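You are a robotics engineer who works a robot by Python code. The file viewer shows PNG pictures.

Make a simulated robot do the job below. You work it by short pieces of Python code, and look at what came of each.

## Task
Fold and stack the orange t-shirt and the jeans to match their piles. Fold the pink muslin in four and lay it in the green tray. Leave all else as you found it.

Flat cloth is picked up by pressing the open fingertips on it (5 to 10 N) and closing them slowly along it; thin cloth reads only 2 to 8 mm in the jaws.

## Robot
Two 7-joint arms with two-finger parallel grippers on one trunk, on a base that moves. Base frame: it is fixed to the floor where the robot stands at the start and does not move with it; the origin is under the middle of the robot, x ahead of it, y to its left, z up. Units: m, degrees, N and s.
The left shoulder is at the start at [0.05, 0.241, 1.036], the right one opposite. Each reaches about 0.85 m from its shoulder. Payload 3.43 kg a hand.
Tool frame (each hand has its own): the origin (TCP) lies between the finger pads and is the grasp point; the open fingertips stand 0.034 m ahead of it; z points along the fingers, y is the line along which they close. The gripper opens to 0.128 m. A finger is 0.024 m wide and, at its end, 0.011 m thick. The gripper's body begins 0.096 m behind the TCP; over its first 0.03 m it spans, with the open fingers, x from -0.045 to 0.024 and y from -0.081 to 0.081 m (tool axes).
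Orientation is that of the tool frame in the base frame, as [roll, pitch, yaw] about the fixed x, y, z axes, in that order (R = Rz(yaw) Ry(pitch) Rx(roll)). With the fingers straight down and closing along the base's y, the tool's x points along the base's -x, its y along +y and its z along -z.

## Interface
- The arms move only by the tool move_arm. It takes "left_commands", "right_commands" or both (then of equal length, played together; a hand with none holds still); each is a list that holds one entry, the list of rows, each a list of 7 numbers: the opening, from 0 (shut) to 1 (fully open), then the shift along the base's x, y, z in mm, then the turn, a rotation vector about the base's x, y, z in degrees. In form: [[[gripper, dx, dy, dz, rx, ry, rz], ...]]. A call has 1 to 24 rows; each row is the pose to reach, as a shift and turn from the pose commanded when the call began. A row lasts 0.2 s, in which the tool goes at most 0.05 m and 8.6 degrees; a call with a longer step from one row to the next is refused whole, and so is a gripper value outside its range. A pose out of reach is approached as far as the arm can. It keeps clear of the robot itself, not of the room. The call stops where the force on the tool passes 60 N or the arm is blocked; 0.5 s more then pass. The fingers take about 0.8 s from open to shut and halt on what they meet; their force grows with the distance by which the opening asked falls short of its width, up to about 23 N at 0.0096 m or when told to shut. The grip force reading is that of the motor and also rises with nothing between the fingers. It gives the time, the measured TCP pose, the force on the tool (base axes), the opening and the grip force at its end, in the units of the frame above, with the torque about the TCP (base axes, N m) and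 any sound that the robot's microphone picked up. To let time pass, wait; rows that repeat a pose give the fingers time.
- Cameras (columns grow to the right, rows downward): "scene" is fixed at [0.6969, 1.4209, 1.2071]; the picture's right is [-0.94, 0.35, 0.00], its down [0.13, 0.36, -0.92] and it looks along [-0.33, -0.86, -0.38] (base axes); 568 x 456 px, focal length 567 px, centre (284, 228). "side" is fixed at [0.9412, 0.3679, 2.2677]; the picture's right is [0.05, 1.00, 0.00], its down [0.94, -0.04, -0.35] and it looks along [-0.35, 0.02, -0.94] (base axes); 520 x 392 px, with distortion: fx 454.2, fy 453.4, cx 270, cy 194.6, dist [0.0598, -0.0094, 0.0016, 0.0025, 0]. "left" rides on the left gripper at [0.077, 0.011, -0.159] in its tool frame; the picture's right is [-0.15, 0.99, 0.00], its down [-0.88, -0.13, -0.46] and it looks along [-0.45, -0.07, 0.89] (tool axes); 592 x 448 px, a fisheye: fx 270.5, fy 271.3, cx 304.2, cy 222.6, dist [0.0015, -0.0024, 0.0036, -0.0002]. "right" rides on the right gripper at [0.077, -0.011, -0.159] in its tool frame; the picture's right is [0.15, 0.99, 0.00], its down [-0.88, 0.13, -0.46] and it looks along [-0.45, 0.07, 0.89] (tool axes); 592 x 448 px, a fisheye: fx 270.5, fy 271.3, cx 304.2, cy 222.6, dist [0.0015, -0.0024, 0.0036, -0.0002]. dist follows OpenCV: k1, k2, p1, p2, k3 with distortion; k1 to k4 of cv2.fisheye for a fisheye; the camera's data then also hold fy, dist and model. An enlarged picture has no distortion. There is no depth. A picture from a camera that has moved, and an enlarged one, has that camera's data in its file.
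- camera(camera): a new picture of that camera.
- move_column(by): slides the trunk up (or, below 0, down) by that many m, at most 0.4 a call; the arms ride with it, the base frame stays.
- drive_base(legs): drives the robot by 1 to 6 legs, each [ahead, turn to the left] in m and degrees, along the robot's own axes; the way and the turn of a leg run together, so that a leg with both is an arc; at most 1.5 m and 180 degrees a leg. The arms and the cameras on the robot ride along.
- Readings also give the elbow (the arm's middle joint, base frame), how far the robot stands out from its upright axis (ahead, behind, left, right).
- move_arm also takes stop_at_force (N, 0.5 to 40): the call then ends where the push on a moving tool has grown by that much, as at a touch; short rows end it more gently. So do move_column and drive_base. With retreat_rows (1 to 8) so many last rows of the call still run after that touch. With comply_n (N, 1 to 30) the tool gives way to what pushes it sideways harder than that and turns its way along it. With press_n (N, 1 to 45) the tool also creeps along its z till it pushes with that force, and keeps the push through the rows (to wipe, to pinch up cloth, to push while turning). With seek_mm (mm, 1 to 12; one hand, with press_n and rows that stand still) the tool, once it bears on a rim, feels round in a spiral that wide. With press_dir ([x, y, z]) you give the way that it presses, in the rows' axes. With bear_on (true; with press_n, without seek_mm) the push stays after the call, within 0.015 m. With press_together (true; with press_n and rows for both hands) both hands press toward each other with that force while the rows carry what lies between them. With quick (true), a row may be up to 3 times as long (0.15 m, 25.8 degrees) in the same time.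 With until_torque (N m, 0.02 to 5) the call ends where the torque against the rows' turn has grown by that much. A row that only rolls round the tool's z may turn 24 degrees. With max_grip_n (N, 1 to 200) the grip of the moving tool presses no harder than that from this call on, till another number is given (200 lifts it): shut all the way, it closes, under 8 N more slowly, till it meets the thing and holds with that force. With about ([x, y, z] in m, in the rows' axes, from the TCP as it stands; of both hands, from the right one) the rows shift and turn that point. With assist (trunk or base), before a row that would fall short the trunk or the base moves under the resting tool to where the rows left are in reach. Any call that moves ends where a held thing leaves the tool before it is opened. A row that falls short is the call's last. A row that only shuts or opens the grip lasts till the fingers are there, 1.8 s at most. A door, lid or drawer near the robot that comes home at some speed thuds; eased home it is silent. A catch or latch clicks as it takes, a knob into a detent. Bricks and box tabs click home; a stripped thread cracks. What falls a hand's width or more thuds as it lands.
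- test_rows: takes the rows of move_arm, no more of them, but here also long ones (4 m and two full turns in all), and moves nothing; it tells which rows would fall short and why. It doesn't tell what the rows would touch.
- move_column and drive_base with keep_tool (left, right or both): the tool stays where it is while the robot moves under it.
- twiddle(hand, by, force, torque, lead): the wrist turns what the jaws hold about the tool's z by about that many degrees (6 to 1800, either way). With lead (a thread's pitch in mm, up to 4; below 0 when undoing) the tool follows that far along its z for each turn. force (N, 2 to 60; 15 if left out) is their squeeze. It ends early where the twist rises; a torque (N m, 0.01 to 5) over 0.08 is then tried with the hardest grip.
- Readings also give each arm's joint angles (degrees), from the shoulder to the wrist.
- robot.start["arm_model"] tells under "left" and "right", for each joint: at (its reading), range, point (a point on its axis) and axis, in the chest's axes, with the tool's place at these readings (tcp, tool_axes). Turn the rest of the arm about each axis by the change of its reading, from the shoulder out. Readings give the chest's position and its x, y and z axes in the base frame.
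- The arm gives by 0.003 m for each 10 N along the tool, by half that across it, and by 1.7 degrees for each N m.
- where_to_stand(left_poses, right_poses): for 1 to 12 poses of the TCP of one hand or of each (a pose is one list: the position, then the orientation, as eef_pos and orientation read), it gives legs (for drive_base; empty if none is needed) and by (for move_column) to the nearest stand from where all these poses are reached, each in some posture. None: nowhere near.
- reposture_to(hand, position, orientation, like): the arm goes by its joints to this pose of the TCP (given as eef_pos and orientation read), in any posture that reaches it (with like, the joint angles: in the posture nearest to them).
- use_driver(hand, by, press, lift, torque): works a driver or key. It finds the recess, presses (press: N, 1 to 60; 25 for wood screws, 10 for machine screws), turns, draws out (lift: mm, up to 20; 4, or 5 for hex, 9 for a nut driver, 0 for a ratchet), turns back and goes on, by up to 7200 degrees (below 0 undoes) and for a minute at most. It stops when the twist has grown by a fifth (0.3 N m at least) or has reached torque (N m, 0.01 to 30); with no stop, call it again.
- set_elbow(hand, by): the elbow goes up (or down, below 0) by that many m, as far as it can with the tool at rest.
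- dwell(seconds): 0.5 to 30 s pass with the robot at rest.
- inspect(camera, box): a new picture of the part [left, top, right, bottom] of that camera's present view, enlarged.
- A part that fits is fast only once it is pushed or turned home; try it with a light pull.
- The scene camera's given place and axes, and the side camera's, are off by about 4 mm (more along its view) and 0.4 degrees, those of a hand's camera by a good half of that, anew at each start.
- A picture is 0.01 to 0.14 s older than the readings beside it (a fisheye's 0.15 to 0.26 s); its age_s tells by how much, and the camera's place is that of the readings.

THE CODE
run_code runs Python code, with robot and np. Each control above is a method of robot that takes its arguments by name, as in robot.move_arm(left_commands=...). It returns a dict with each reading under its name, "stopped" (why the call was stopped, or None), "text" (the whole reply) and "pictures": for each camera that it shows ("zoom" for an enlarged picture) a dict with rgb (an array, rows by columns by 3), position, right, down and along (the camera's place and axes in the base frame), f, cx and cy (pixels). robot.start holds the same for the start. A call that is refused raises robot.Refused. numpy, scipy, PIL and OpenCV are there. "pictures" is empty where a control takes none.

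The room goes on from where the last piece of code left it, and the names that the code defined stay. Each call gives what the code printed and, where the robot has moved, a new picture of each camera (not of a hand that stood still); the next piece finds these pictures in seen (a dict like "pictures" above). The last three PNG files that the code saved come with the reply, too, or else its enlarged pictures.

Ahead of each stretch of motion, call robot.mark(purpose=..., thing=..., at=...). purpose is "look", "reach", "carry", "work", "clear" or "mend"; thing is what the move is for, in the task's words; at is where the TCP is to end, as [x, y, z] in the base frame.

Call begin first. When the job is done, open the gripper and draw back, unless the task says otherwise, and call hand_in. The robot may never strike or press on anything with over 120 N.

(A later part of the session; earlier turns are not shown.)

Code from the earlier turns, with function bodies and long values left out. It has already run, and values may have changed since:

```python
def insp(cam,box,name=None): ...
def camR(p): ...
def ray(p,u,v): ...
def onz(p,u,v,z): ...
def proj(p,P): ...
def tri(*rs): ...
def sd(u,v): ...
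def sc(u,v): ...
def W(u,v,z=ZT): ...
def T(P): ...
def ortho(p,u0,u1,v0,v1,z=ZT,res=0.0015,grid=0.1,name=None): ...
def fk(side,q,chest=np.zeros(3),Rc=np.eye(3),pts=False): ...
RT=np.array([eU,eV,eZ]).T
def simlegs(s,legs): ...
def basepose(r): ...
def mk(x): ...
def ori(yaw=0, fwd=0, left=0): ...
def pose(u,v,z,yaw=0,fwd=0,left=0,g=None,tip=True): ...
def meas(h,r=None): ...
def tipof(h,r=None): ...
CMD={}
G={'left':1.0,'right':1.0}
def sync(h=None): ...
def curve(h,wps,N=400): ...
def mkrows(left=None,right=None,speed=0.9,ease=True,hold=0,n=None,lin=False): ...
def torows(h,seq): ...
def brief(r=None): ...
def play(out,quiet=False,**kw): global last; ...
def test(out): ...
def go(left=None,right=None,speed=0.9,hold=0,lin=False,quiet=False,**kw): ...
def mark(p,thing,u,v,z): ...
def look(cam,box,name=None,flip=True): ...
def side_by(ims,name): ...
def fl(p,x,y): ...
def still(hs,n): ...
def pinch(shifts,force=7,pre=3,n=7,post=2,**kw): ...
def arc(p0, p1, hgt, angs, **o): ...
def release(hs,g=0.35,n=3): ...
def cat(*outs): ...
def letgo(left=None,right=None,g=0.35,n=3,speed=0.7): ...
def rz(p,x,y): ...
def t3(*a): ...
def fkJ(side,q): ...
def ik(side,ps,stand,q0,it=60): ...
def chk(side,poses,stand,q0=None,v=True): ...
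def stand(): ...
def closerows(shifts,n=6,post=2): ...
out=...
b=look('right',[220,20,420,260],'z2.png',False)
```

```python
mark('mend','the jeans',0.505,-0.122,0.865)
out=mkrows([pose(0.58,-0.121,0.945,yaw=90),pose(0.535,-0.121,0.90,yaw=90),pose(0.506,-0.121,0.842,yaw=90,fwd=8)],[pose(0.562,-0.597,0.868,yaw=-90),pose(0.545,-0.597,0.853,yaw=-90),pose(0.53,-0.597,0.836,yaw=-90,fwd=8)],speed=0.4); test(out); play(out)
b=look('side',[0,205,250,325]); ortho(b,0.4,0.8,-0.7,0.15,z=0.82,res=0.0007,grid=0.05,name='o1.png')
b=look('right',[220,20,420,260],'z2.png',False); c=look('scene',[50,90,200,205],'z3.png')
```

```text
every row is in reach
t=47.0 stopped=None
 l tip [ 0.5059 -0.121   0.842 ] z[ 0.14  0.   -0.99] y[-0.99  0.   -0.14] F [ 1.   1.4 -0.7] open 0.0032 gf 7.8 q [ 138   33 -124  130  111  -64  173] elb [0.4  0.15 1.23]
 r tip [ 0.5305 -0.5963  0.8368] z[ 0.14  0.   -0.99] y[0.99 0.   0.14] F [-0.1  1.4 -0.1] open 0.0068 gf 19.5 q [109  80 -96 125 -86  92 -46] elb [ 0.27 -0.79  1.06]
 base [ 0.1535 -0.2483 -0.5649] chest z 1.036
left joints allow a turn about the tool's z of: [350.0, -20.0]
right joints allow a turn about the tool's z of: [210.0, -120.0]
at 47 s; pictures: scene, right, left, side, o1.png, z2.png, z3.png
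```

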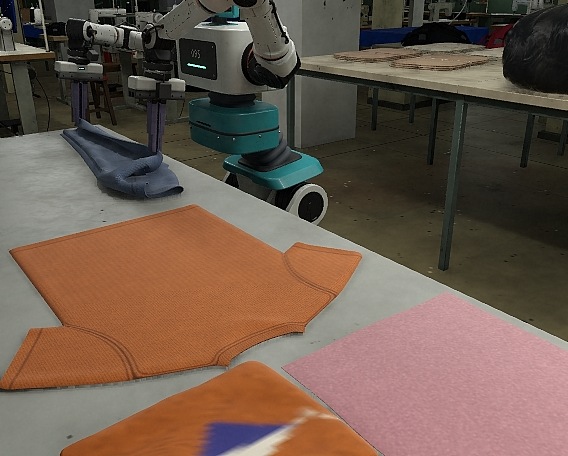

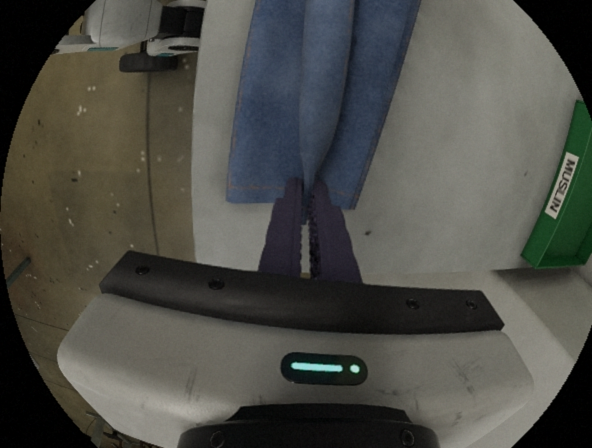

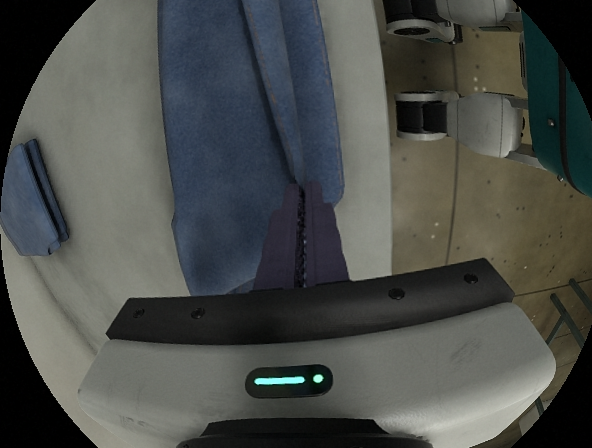

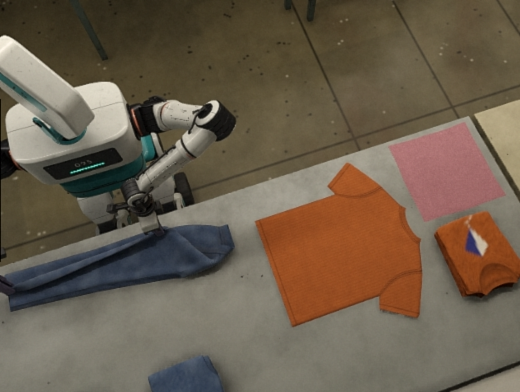

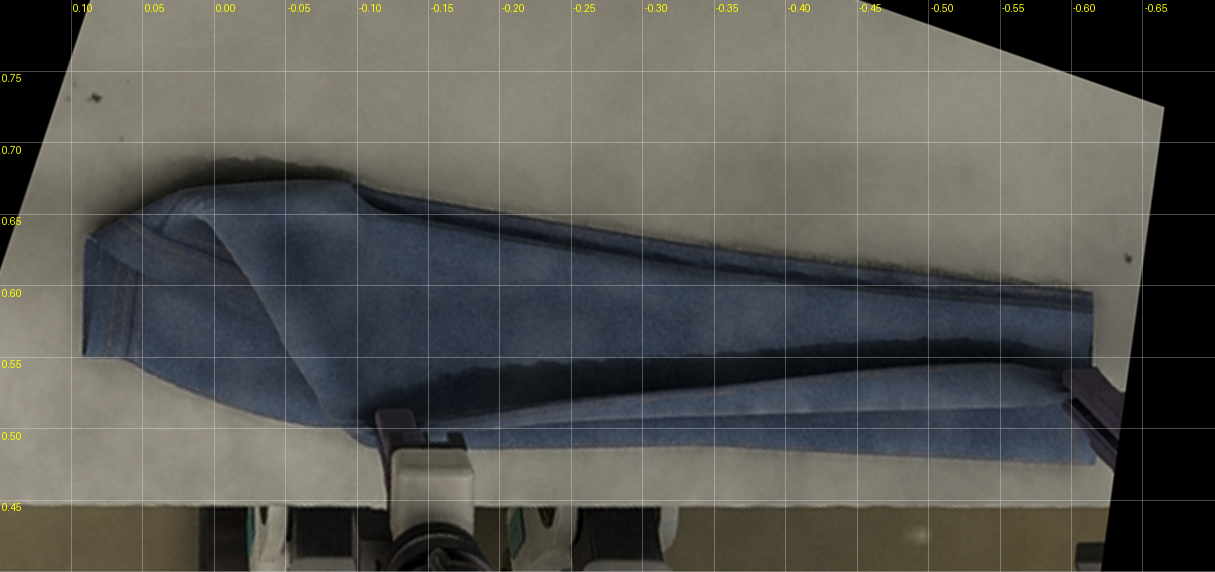

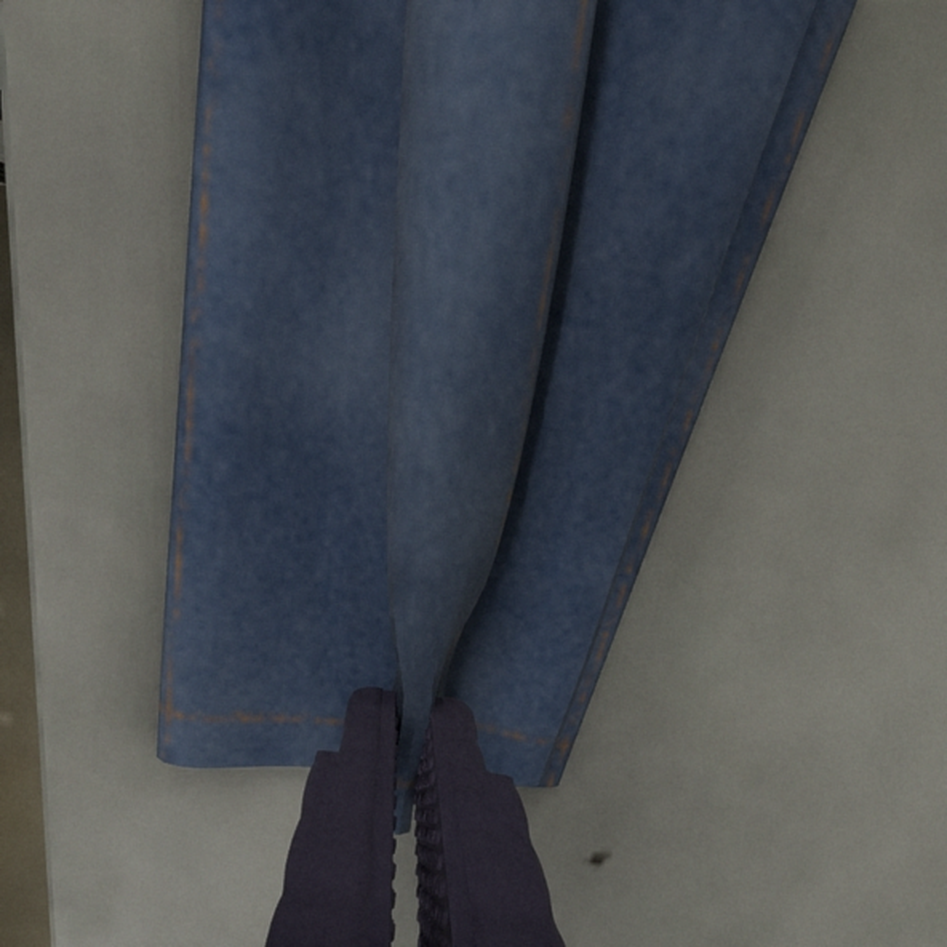

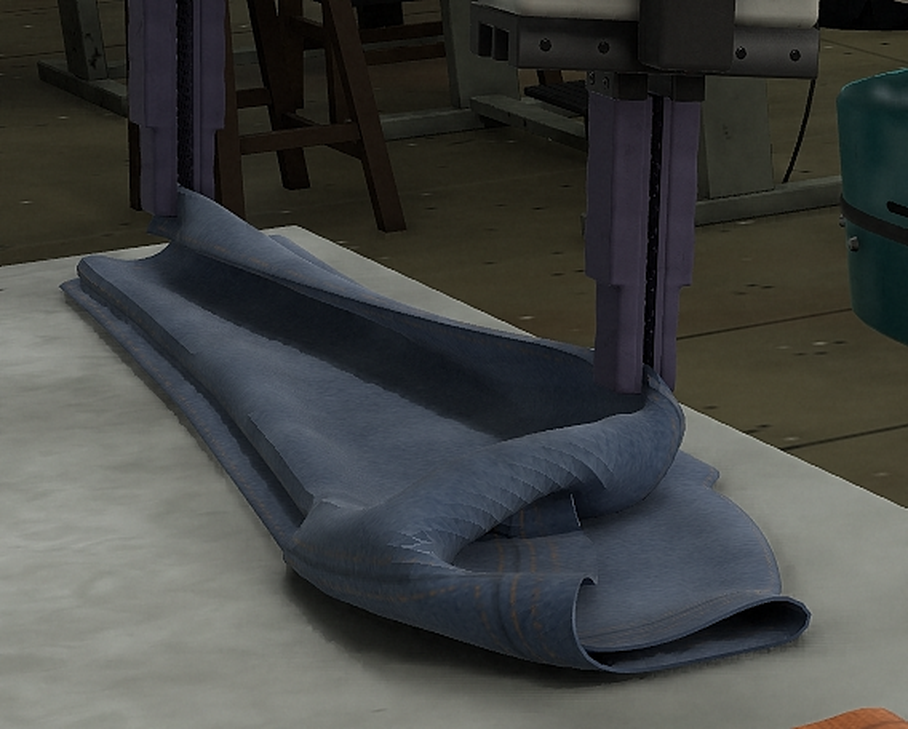

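```python
mark('clear','the jeans',0.52,-0.08,0.95)
letgo([pose(0.50,-0.118,0.875,yaw=85,fwd=4),pose(0.53,-0.07,0.93,yaw=70)],[pose(0.52,-0.602,0.87,yaw=-90,fwd=4),pose(0.53,-0.63,0.91,yaw=-90)],g=0.55)
b=look('side',[0,205,250,325]); ortho(b,0.4,0.8,-0.7,0.15,z=0.82,res=0.0007,grid=0.05,name='o1.png')
Zl=look('left',[150,60,420,300],'z2.png',False); Zs=look('scene',[50,110,200,205],'z3.png')
```

```text
t=49.9 stopped=None
 l tip [ 0.5293 -0.0693  0.9298] z[-0.01 -0.   -1.  ] y[-0.94  0.34  0.01] F [-1.7  0.7 -2. ] open 0.0700 gf 0.1 q [ 138   43 -116  113  125  -86  132] elb [0.37 0.19 1.21]
 r tip [ 0.5299 -0.6298  0.9095] z[-0.  0. -1.] y[1. 0. 0.] F [-1.1  0.9  0.1] open 0.0708 gf 0.0 q [116  74 -93 109 -75 108 -53] elb [ 0.29 -0.78  1.08]
 base [ 0.1535 -0.2485 -0.5649] chest z 1.036
left joints allow a turn about the tool's z of: [310.0, -50.0]
right joints allow a turn about the tool's z of: [220.0, -120.0]
at 50 s; pictures: scene, right, left, side, o1.png, z2.png, z3.png
```

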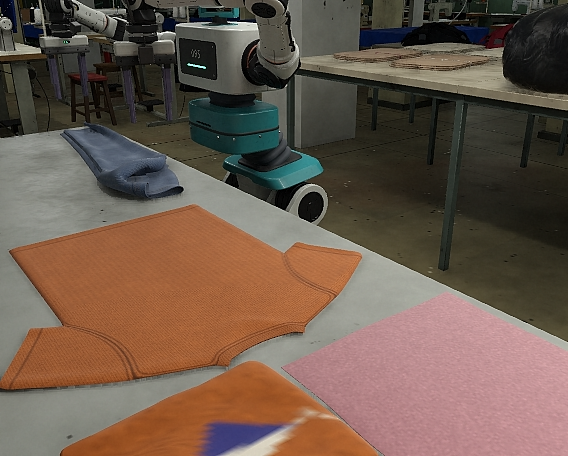

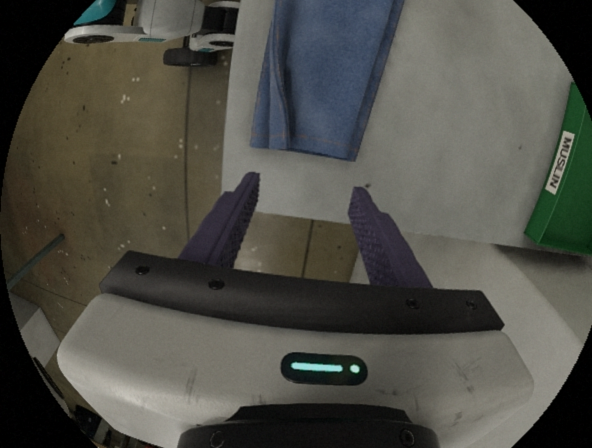

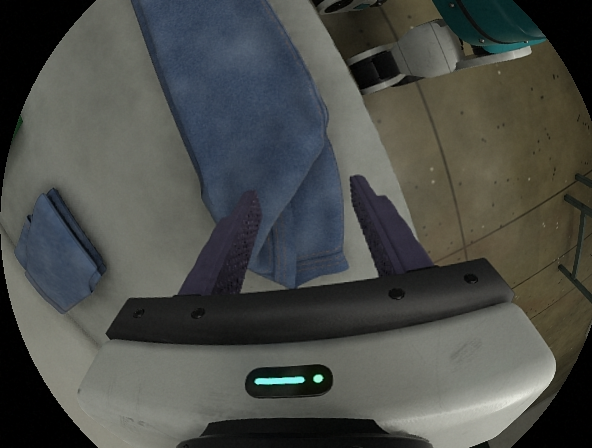

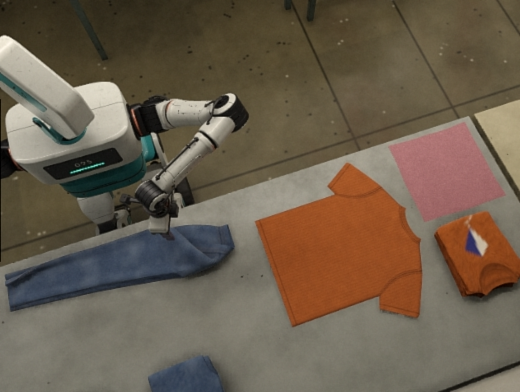

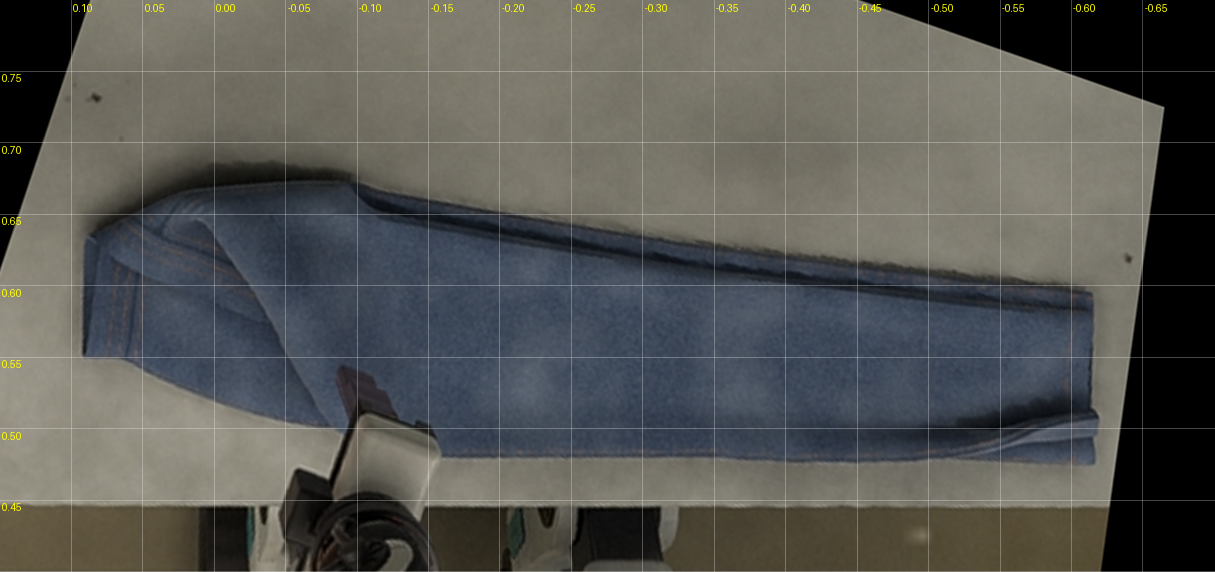

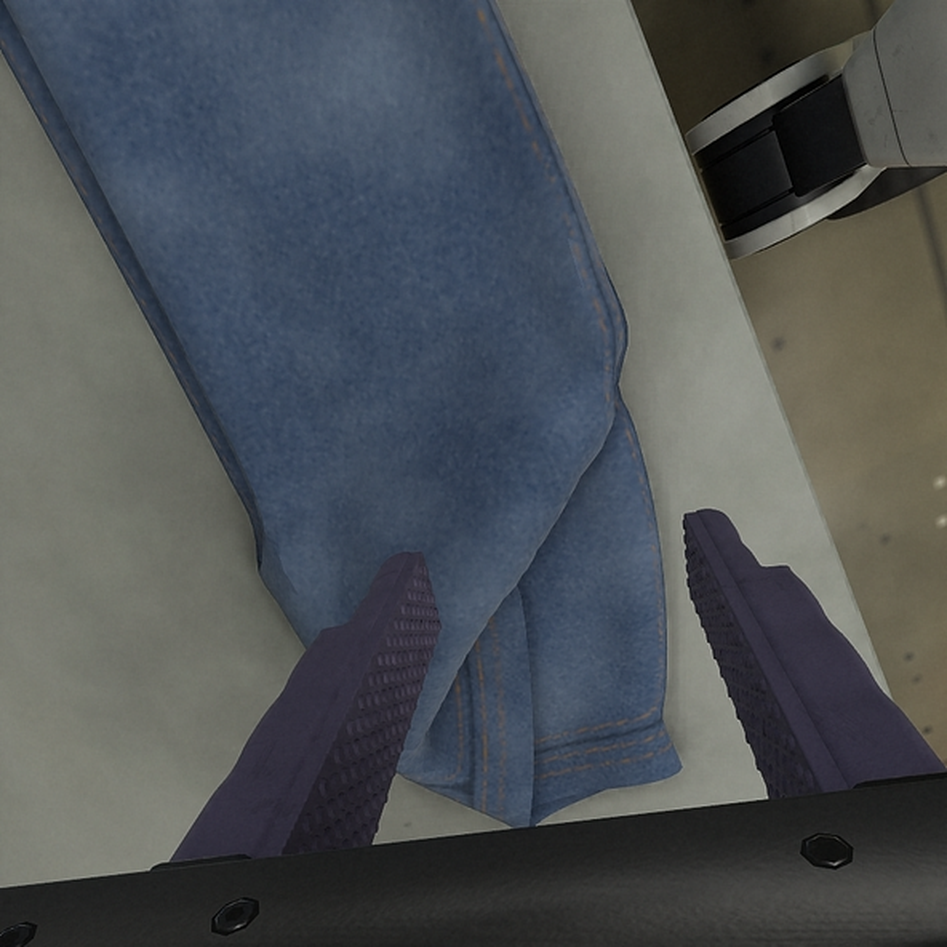

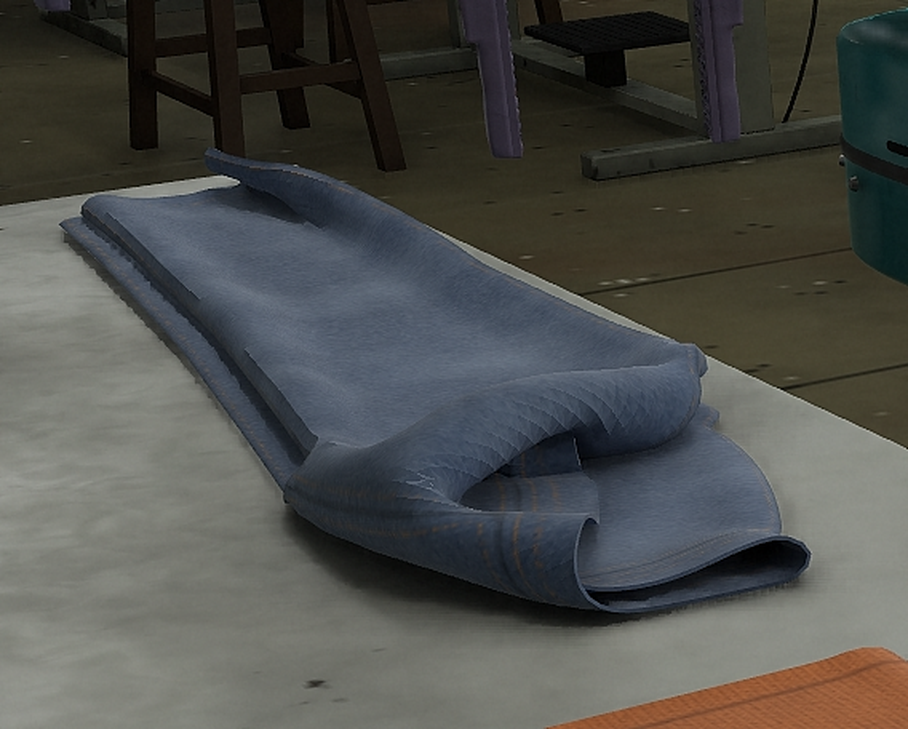

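```python
mark('mend','the jeans',0.595,0.0,0.90)
go([pose(0.592,0.005,0.875,yaw=62,g=0.036/.128)],speed=0.7)
Zl=look('left',[200,90,420,290],'z2.png',False); Zs=look('scene',[90,150,190,210],'z3.png')
ortho(Zl,0.5,0.70,-0.1,0.12,z=0.82,res=0.0003,grid=0.02,name='o1.png')
```

```text
t=51.2 stopped=None
 l tip [0.5917 0.0054 0.8748] z[ 0. -0. -1.] y[-0.89  0.46 -0.  ] F [-1.8 -0.5 -1.3] open 0.0362 gf 0.0 q [ 130   50 -122  106  114  -84  110] elb [0.38 0.22 1.17]
 r tip [ 0.5301 -0.6298  0.91  ] z[ 0.  0. -1.] y[ 1. -0.  0.] F [-0.8 -0.7  0.1] open 0.0708 gf 0.0 q [116  74 -93 110 -76 108 -53] elb [ 0.29 -0.78  1.08]
 base [ 0.1534 -0.2485 -0.5649] chest z 1.037
left joints allow a turn about the tool's z of: [280.0, -70.0]
at 51 s; pictures: scene, left, side, z2.png, z3.png, o1.png
```

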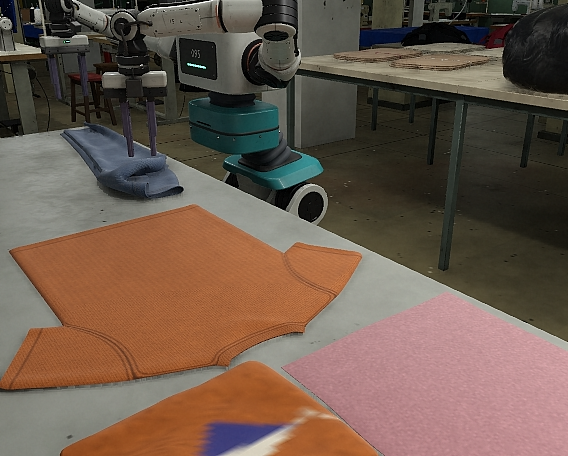

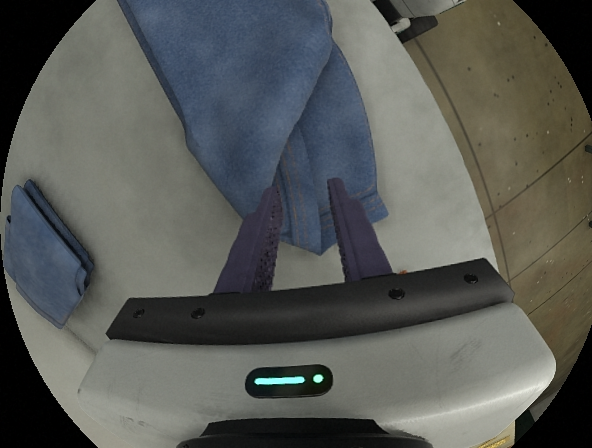

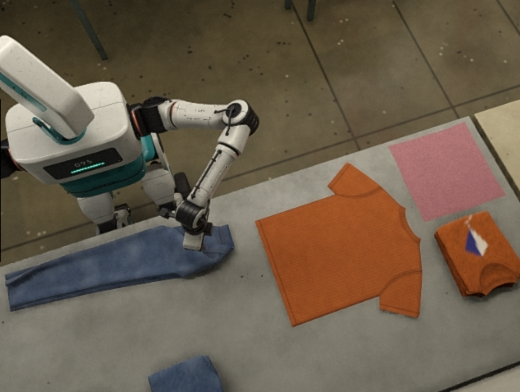

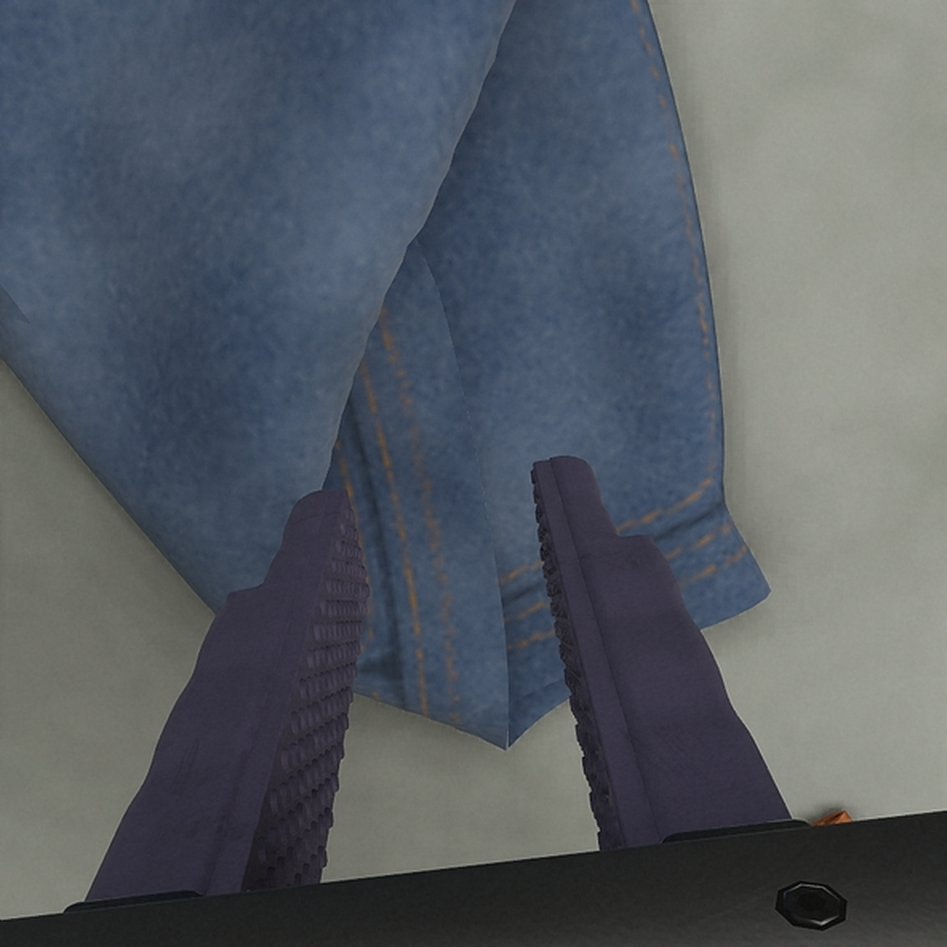

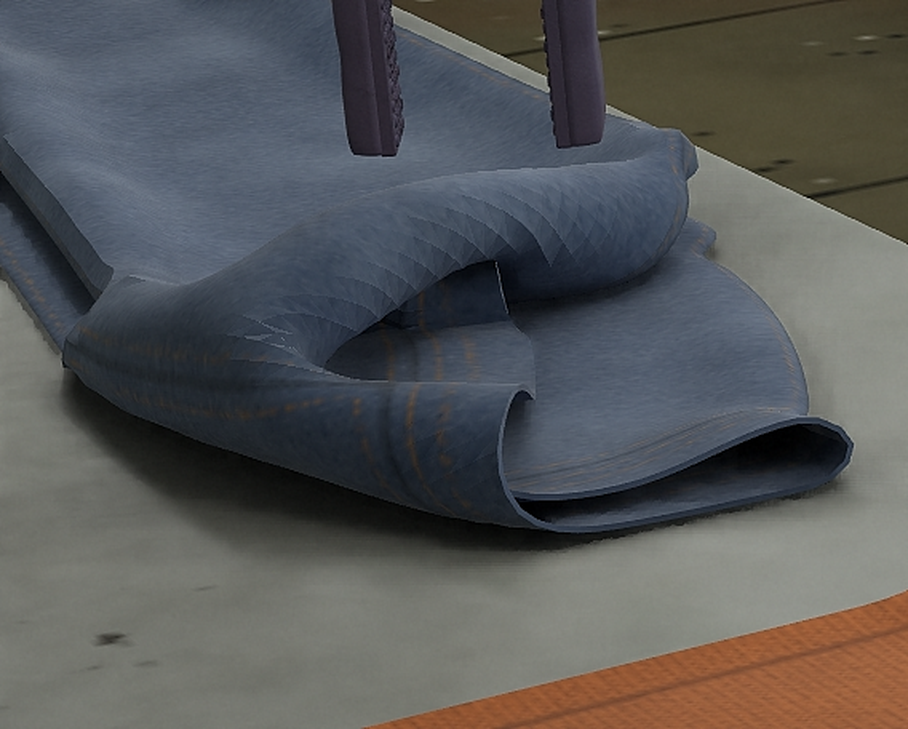

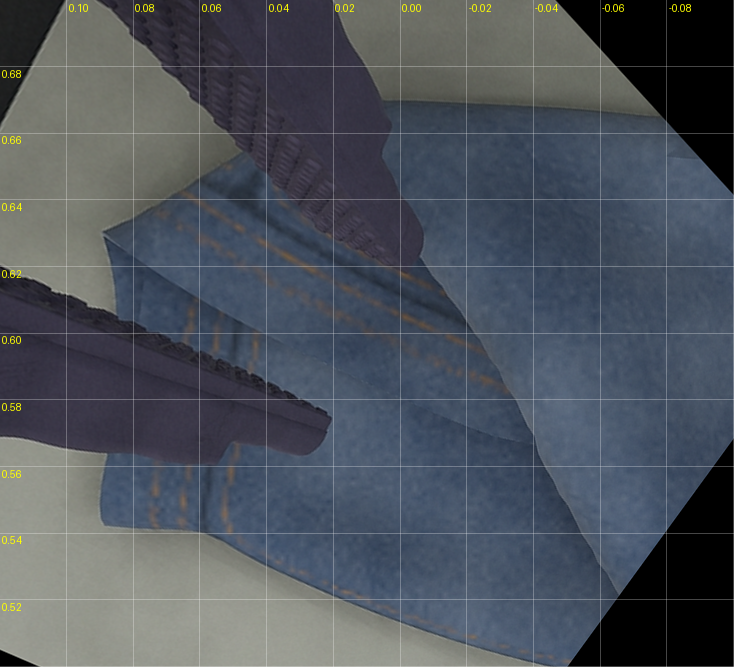

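```python
n=np.array([-0.906,0.423]); E=np.array([0.587,0.020]); c=E-0.013*n
go([pose(c[0],c[1],0.85,yaw=65,g=0.036/.128),pose(c[0],c[1],0.812,yaw=65)],speed=0.6,quiet=True)
play(still(['left'],3),press_n=4)
a=look('left',[220,90,400,270],'z1.png',False)
play(closerows({'left':tuple(-0.012*n)}))
b=look('left',[220,90,400,270],'z2.png',False); Zs=look('scene',[90,150,190,210],'z3.png')
```

```text
t=53.1 stopped=None
 l tip [0.5989 0.0151 0.8079] z[ 0.  0. -1.] y[-0.91  0.42 -0.  ] F [-0.1  2.7 -1.8] open 0.0362 gf 0.1 q [ 121   52 -123  107  106  -78  114] elb [0.39 0.22 1.14]
 r tip [ 0.5301 -0.6298  0.9101] z[ 0.  0. -1.] y[ 1. -0.  0.] F [-1.2 -0.7  0.5] open 0.0708 gf 0.0 q [116  74 -93 110 -76 108 -53] elb [ 0.29 -0.78  1.08]
 base [ 0.1532 -0.2485 -0.5649] chest z 1.037
left joints allow a turn about the tool's z of: [280.0, -60.0]
t=54.8 stopped=None
 l tip [0.6081 0.0101 0.808 ] z[ 0.  0. -1.] y[-0.91  0.42 -0.  ] F [-1.6  3.3  2.4] open 0.0086 gf 4.0 q [ 120   50 -122  105  107  -78  113] elb [0.4  0.22 1.14]
 r tip [ 0.5299 -0.6298  0.9101] z[ 0.  0. -1.] y[ 1. -0.  0.] F [-1.3 -0.8  0.4] open 0.0708 gf 0.0 q [116  74 -93 110 -76 108 -53] elb [ 0.29 -0.78  1.08]
 base [ 0.153  -0.2486 -0.5649] chest z 1.037
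left joints allow a turn about the tool's z of: [280.0, -60.0]
at 55 s; pictures: scene, left, side, z1.png, z2.png, z3.png
```

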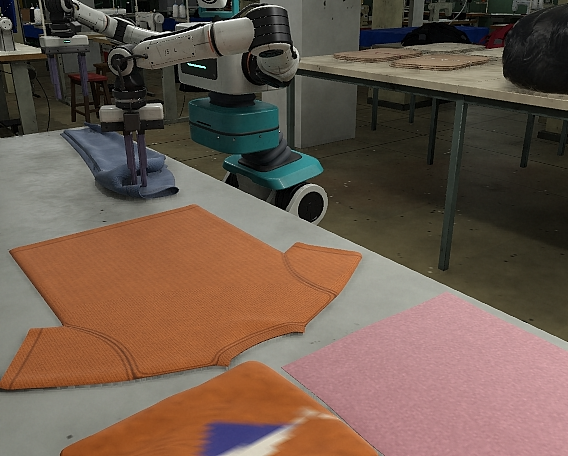

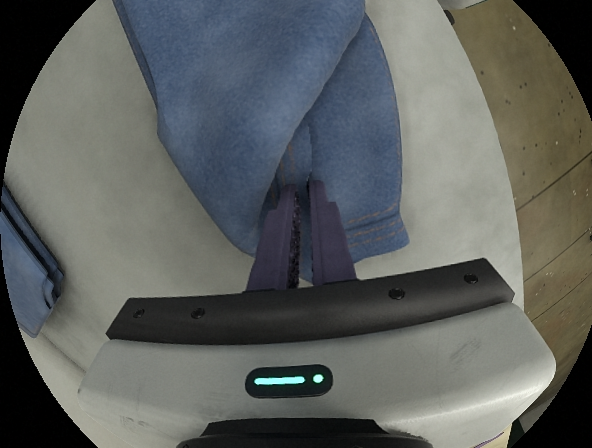

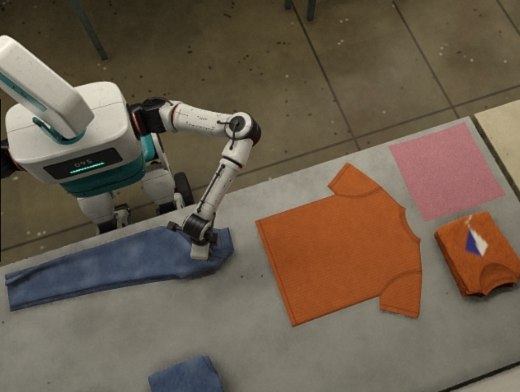

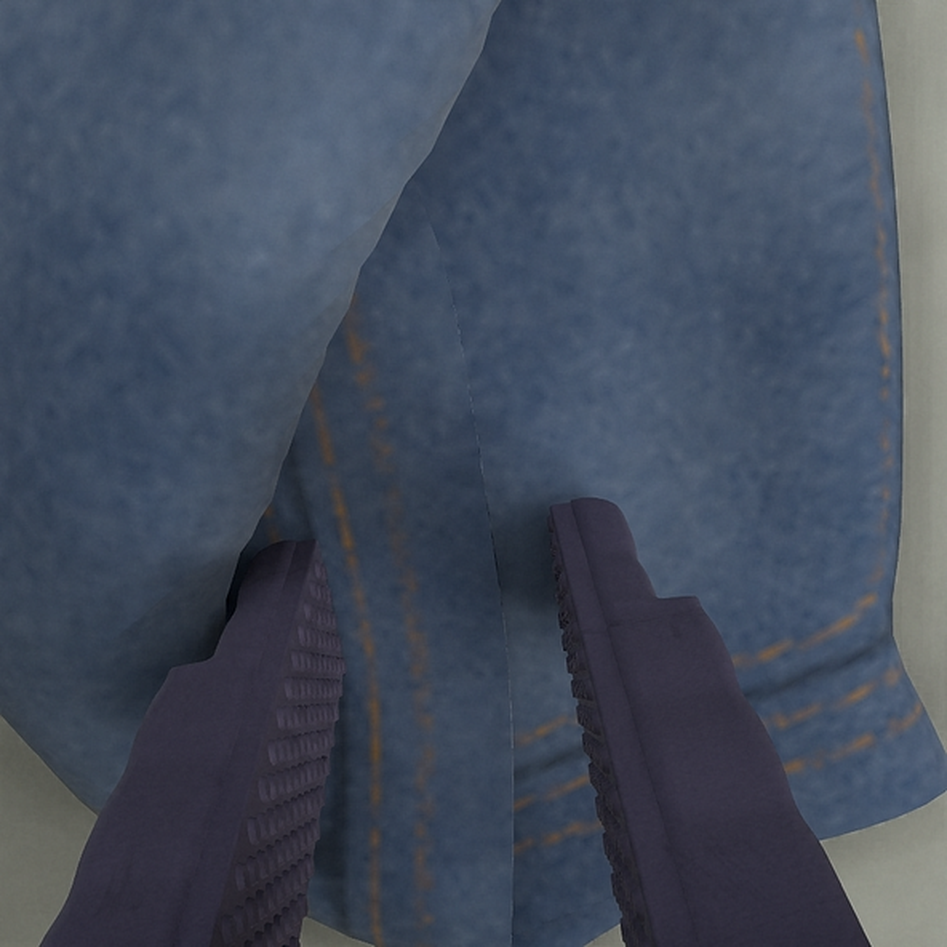

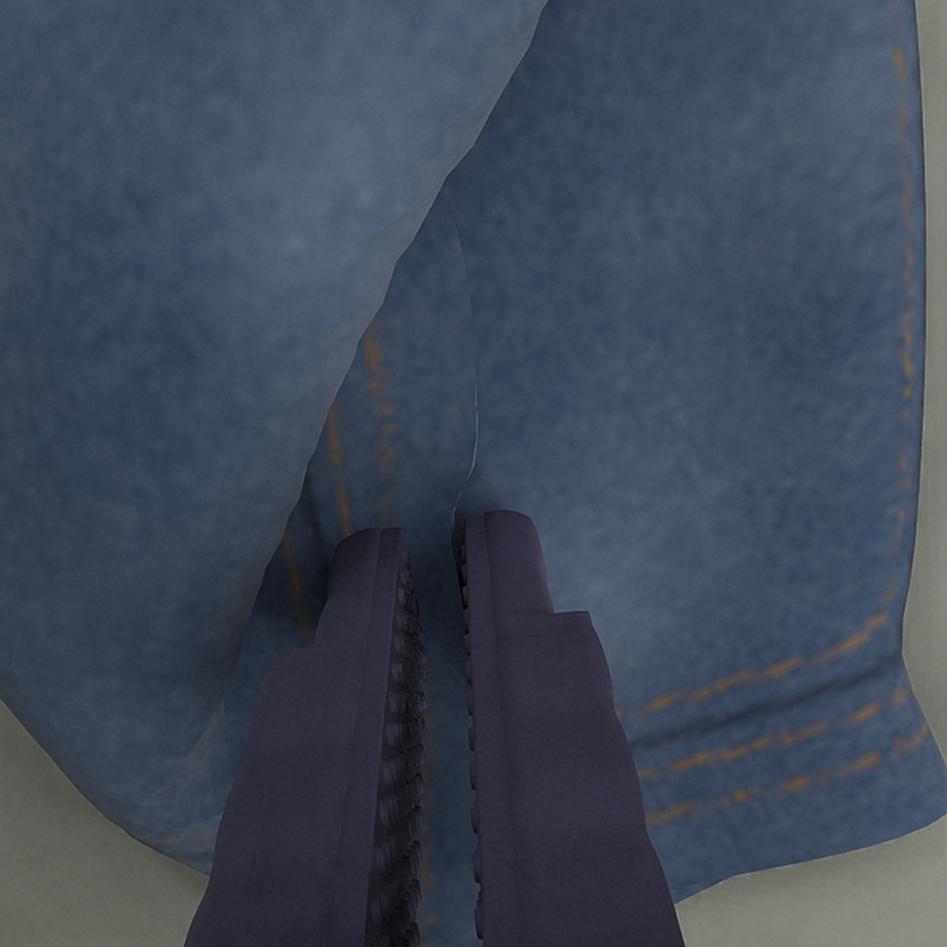

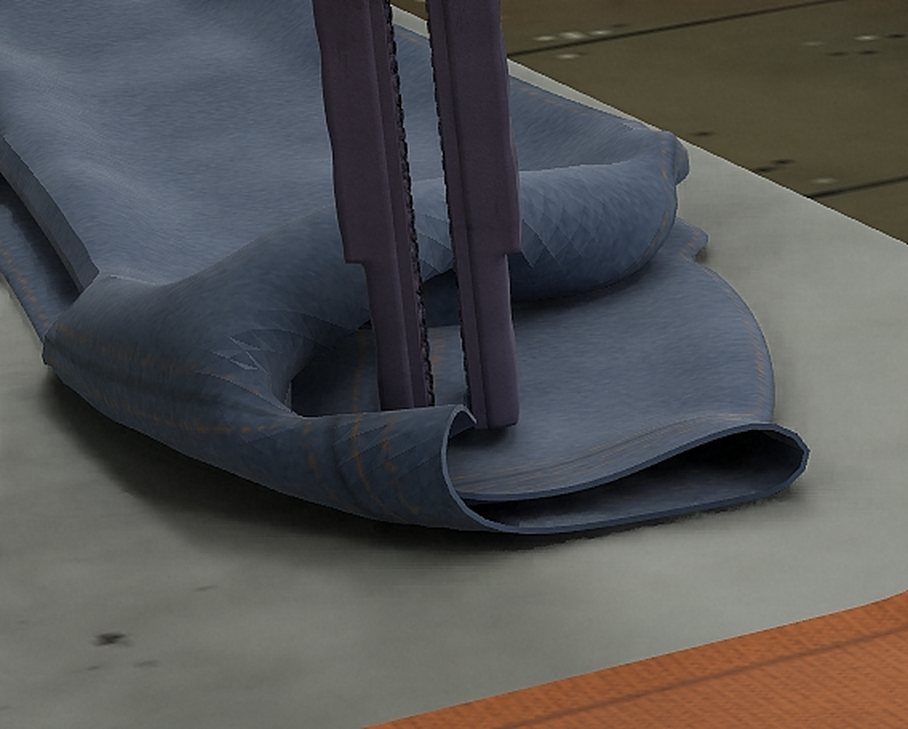

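```python
E=np.array([0.608,0.024]); c=E-0.014*n
mark('mend','the jeans',0.63,0.015,0.842)
go([pose(0.610,0.012,0.826,yaw=65,g=0.01/.128),pose(c[0],c[1],0.835,yaw=65,g=0.038/.128),pose(c[0],c[1],0.81,yaw=65)],speed=0.3,quiet=True)
a=look('left',[220,90,400,270],'z1.png',False)
play(still(['left'],4),press_n=8)
b=look('left',[220,90,400,270],'z2.png',False); Zs=look('scene',[90,150,190,210],'z3.png')
```

```text
t=57.0 stopped=None
 l tip [0.6209 0.0178 0.8057] z[ 0.01  0.   -1.  ] y[-0.91  0.42 -0.01] F [-1.9  0.7  7.8] open 0.0376 gf 0.0 q [ 119   50 -121  102  106  -78  111] elb [0.4  0.22 1.13]
 r tip [ 0.5295 -0.6298  0.9101] z[ 0.  0. -1.] y[ 1. -0.  0.] F [-1.2 -1.   0.4] open 0.0708 gf 0.0 q [116  74 -93 110 -76 108 -53] elb [ 0.29 -0.78  1.08]
 base [ 0.1527 -0.2487 -0.5594] chest z 1.037
left joints allow a turn about the tool's z of: [280.0, -60.0]
at 57 s; pictures: scene, left, side, z1.png, z2.png, z3.png
```

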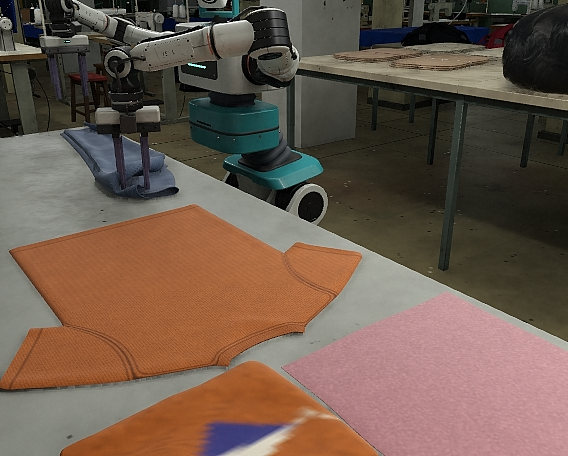

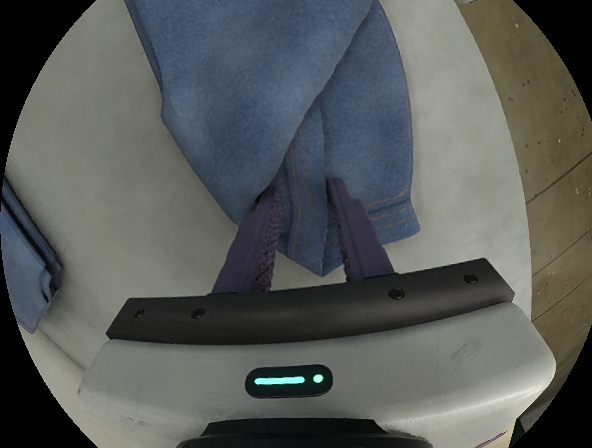

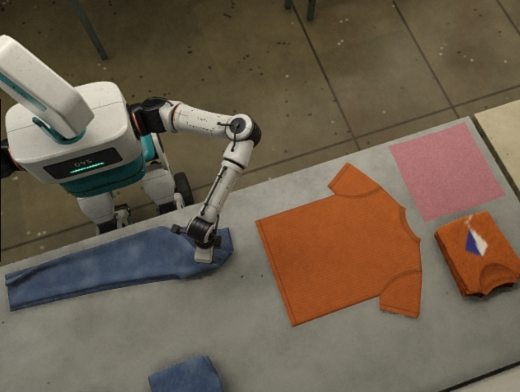

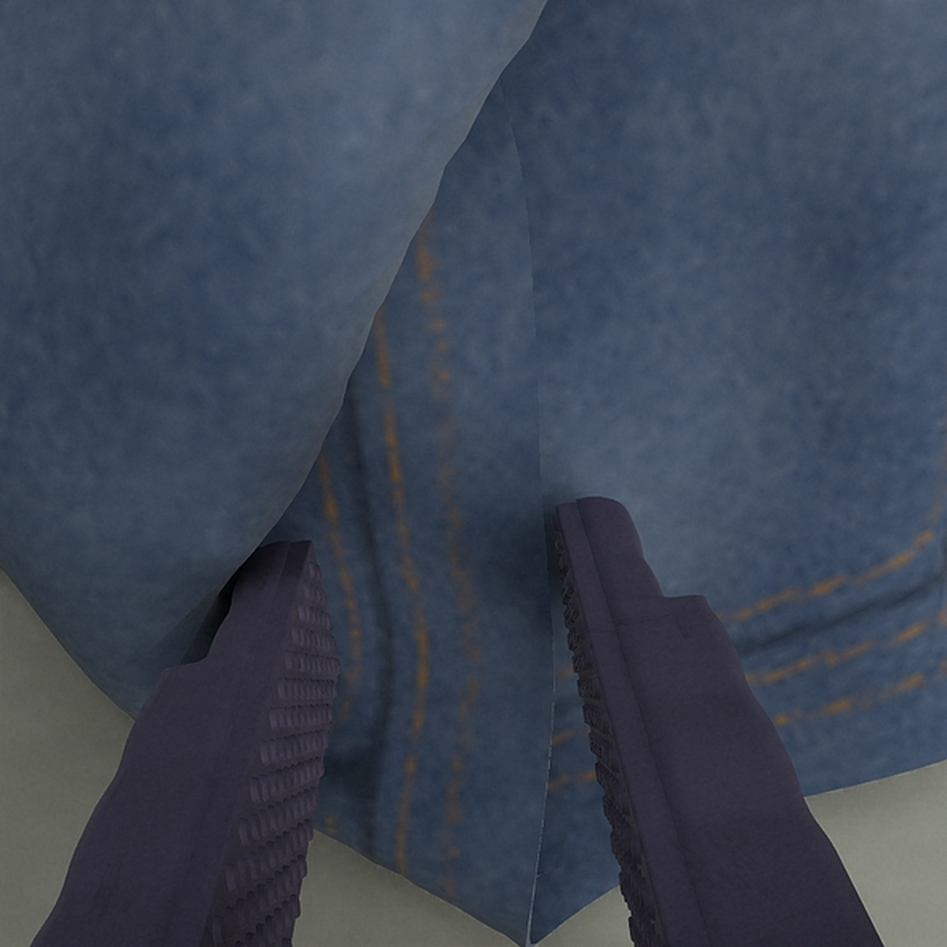

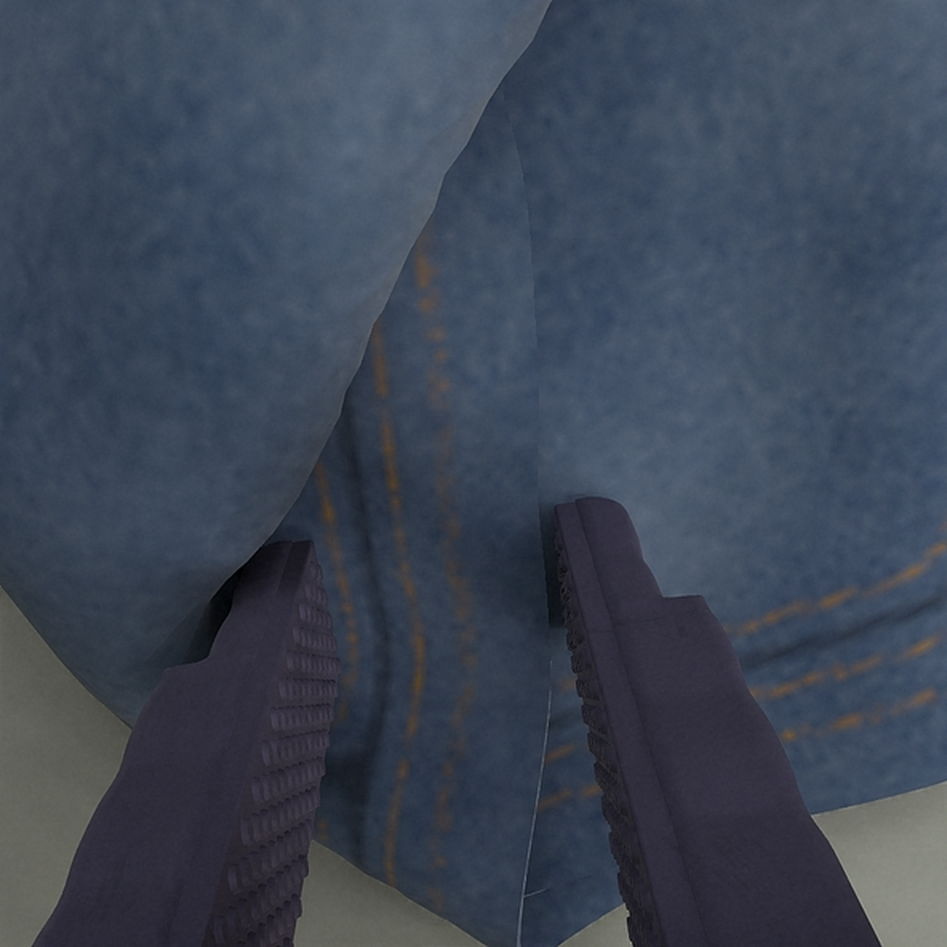

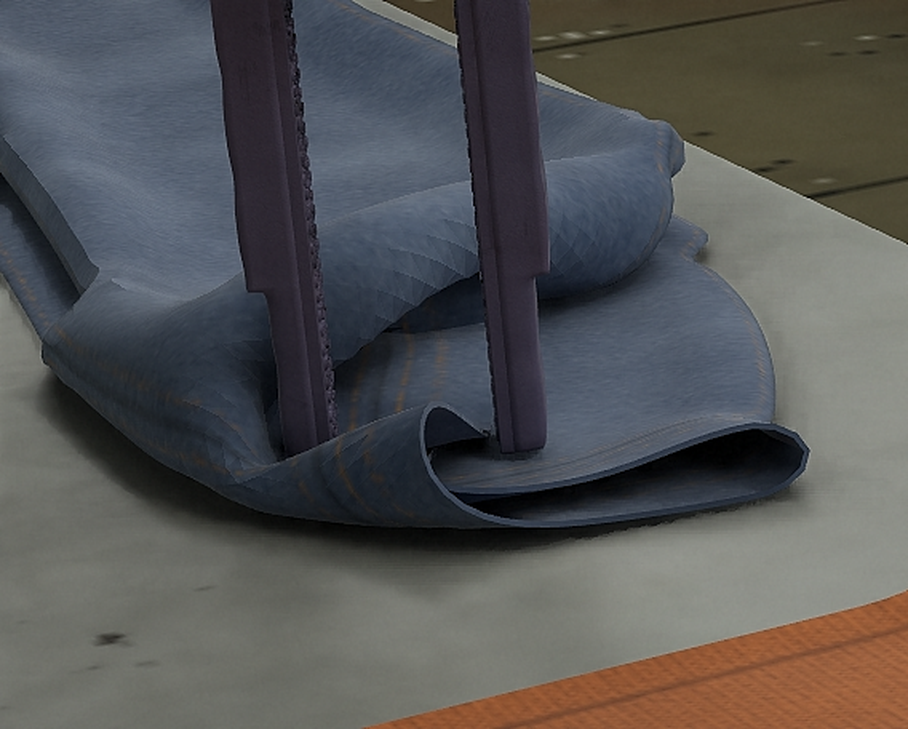

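```python
pinch({'left':(0,0)},force=7,pre=0,n=7,post=3)
a=look('left',[220,90,400,270],'z1.png',False)
t=tipof('left')
go([pose(t[0]-0.003,t[1]+0.005,0.83,yaw=60)],speed=0.3)
b=look('left',[220,90,400,270],'z2.png',False); Zs=look('scene',[90,150,190,210],'z3.png')
```

```text
t=60.6 stopped=None
 l tip [0.6201 0.0173 0.8081] z[-0. -0. -1.] y[-0.91  0.42  0.  ] F [-2.9  1.1  6.5] open 0.0070 gf 19.7 q [ 119   50 -121  101  107  -79  110] elb [0.4  0.21 1.13]
 r tip [ 0.5295 -0.63    0.9102] z[ 0.  0. -1.] y[ 1. -0.  0.] F [-1.6  0.   0.1] open 0.0708 gf 0.0 q [116  74 -93 110 -76 108 -53] elb [ 0.29 -0.78  1.08]
 base [ 0.1527 -0.2488 -0.5649] chest z 1.037
left joints allow a turn about the tool's z of: [280.0, -60.0]
t=61.7 stopped=None
 l tip [0.6173 0.0226 0.8255] z[ 0. -0. -1.] y[-0.87  0.5  -0.  ] F [-0.5  0.  -4.5] open 0.0040 gf 22.8 q [ 120   51 -119  102  107  -82  105] elb [0.39 0.22 1.13]
 r tip [ 0.5302 -0.6297  0.9103] z[ 0.  0. -1.] y[ 1. -0.  0.] F [-1.3 -0.5  1.2] open 0.0708 gf 0.0 q [116  74 -93 110 -76 108 -53] elb [ 0.29 -0.78  1.08]
 base [ 0.1534 -0.2485 -0.5649] chest z 1.037
left joints allow a turn about the tool's z of: [280.0, -70.0]
at 62 s; pictures: scene, left, side, z1.png, z2.png, z3.png
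```

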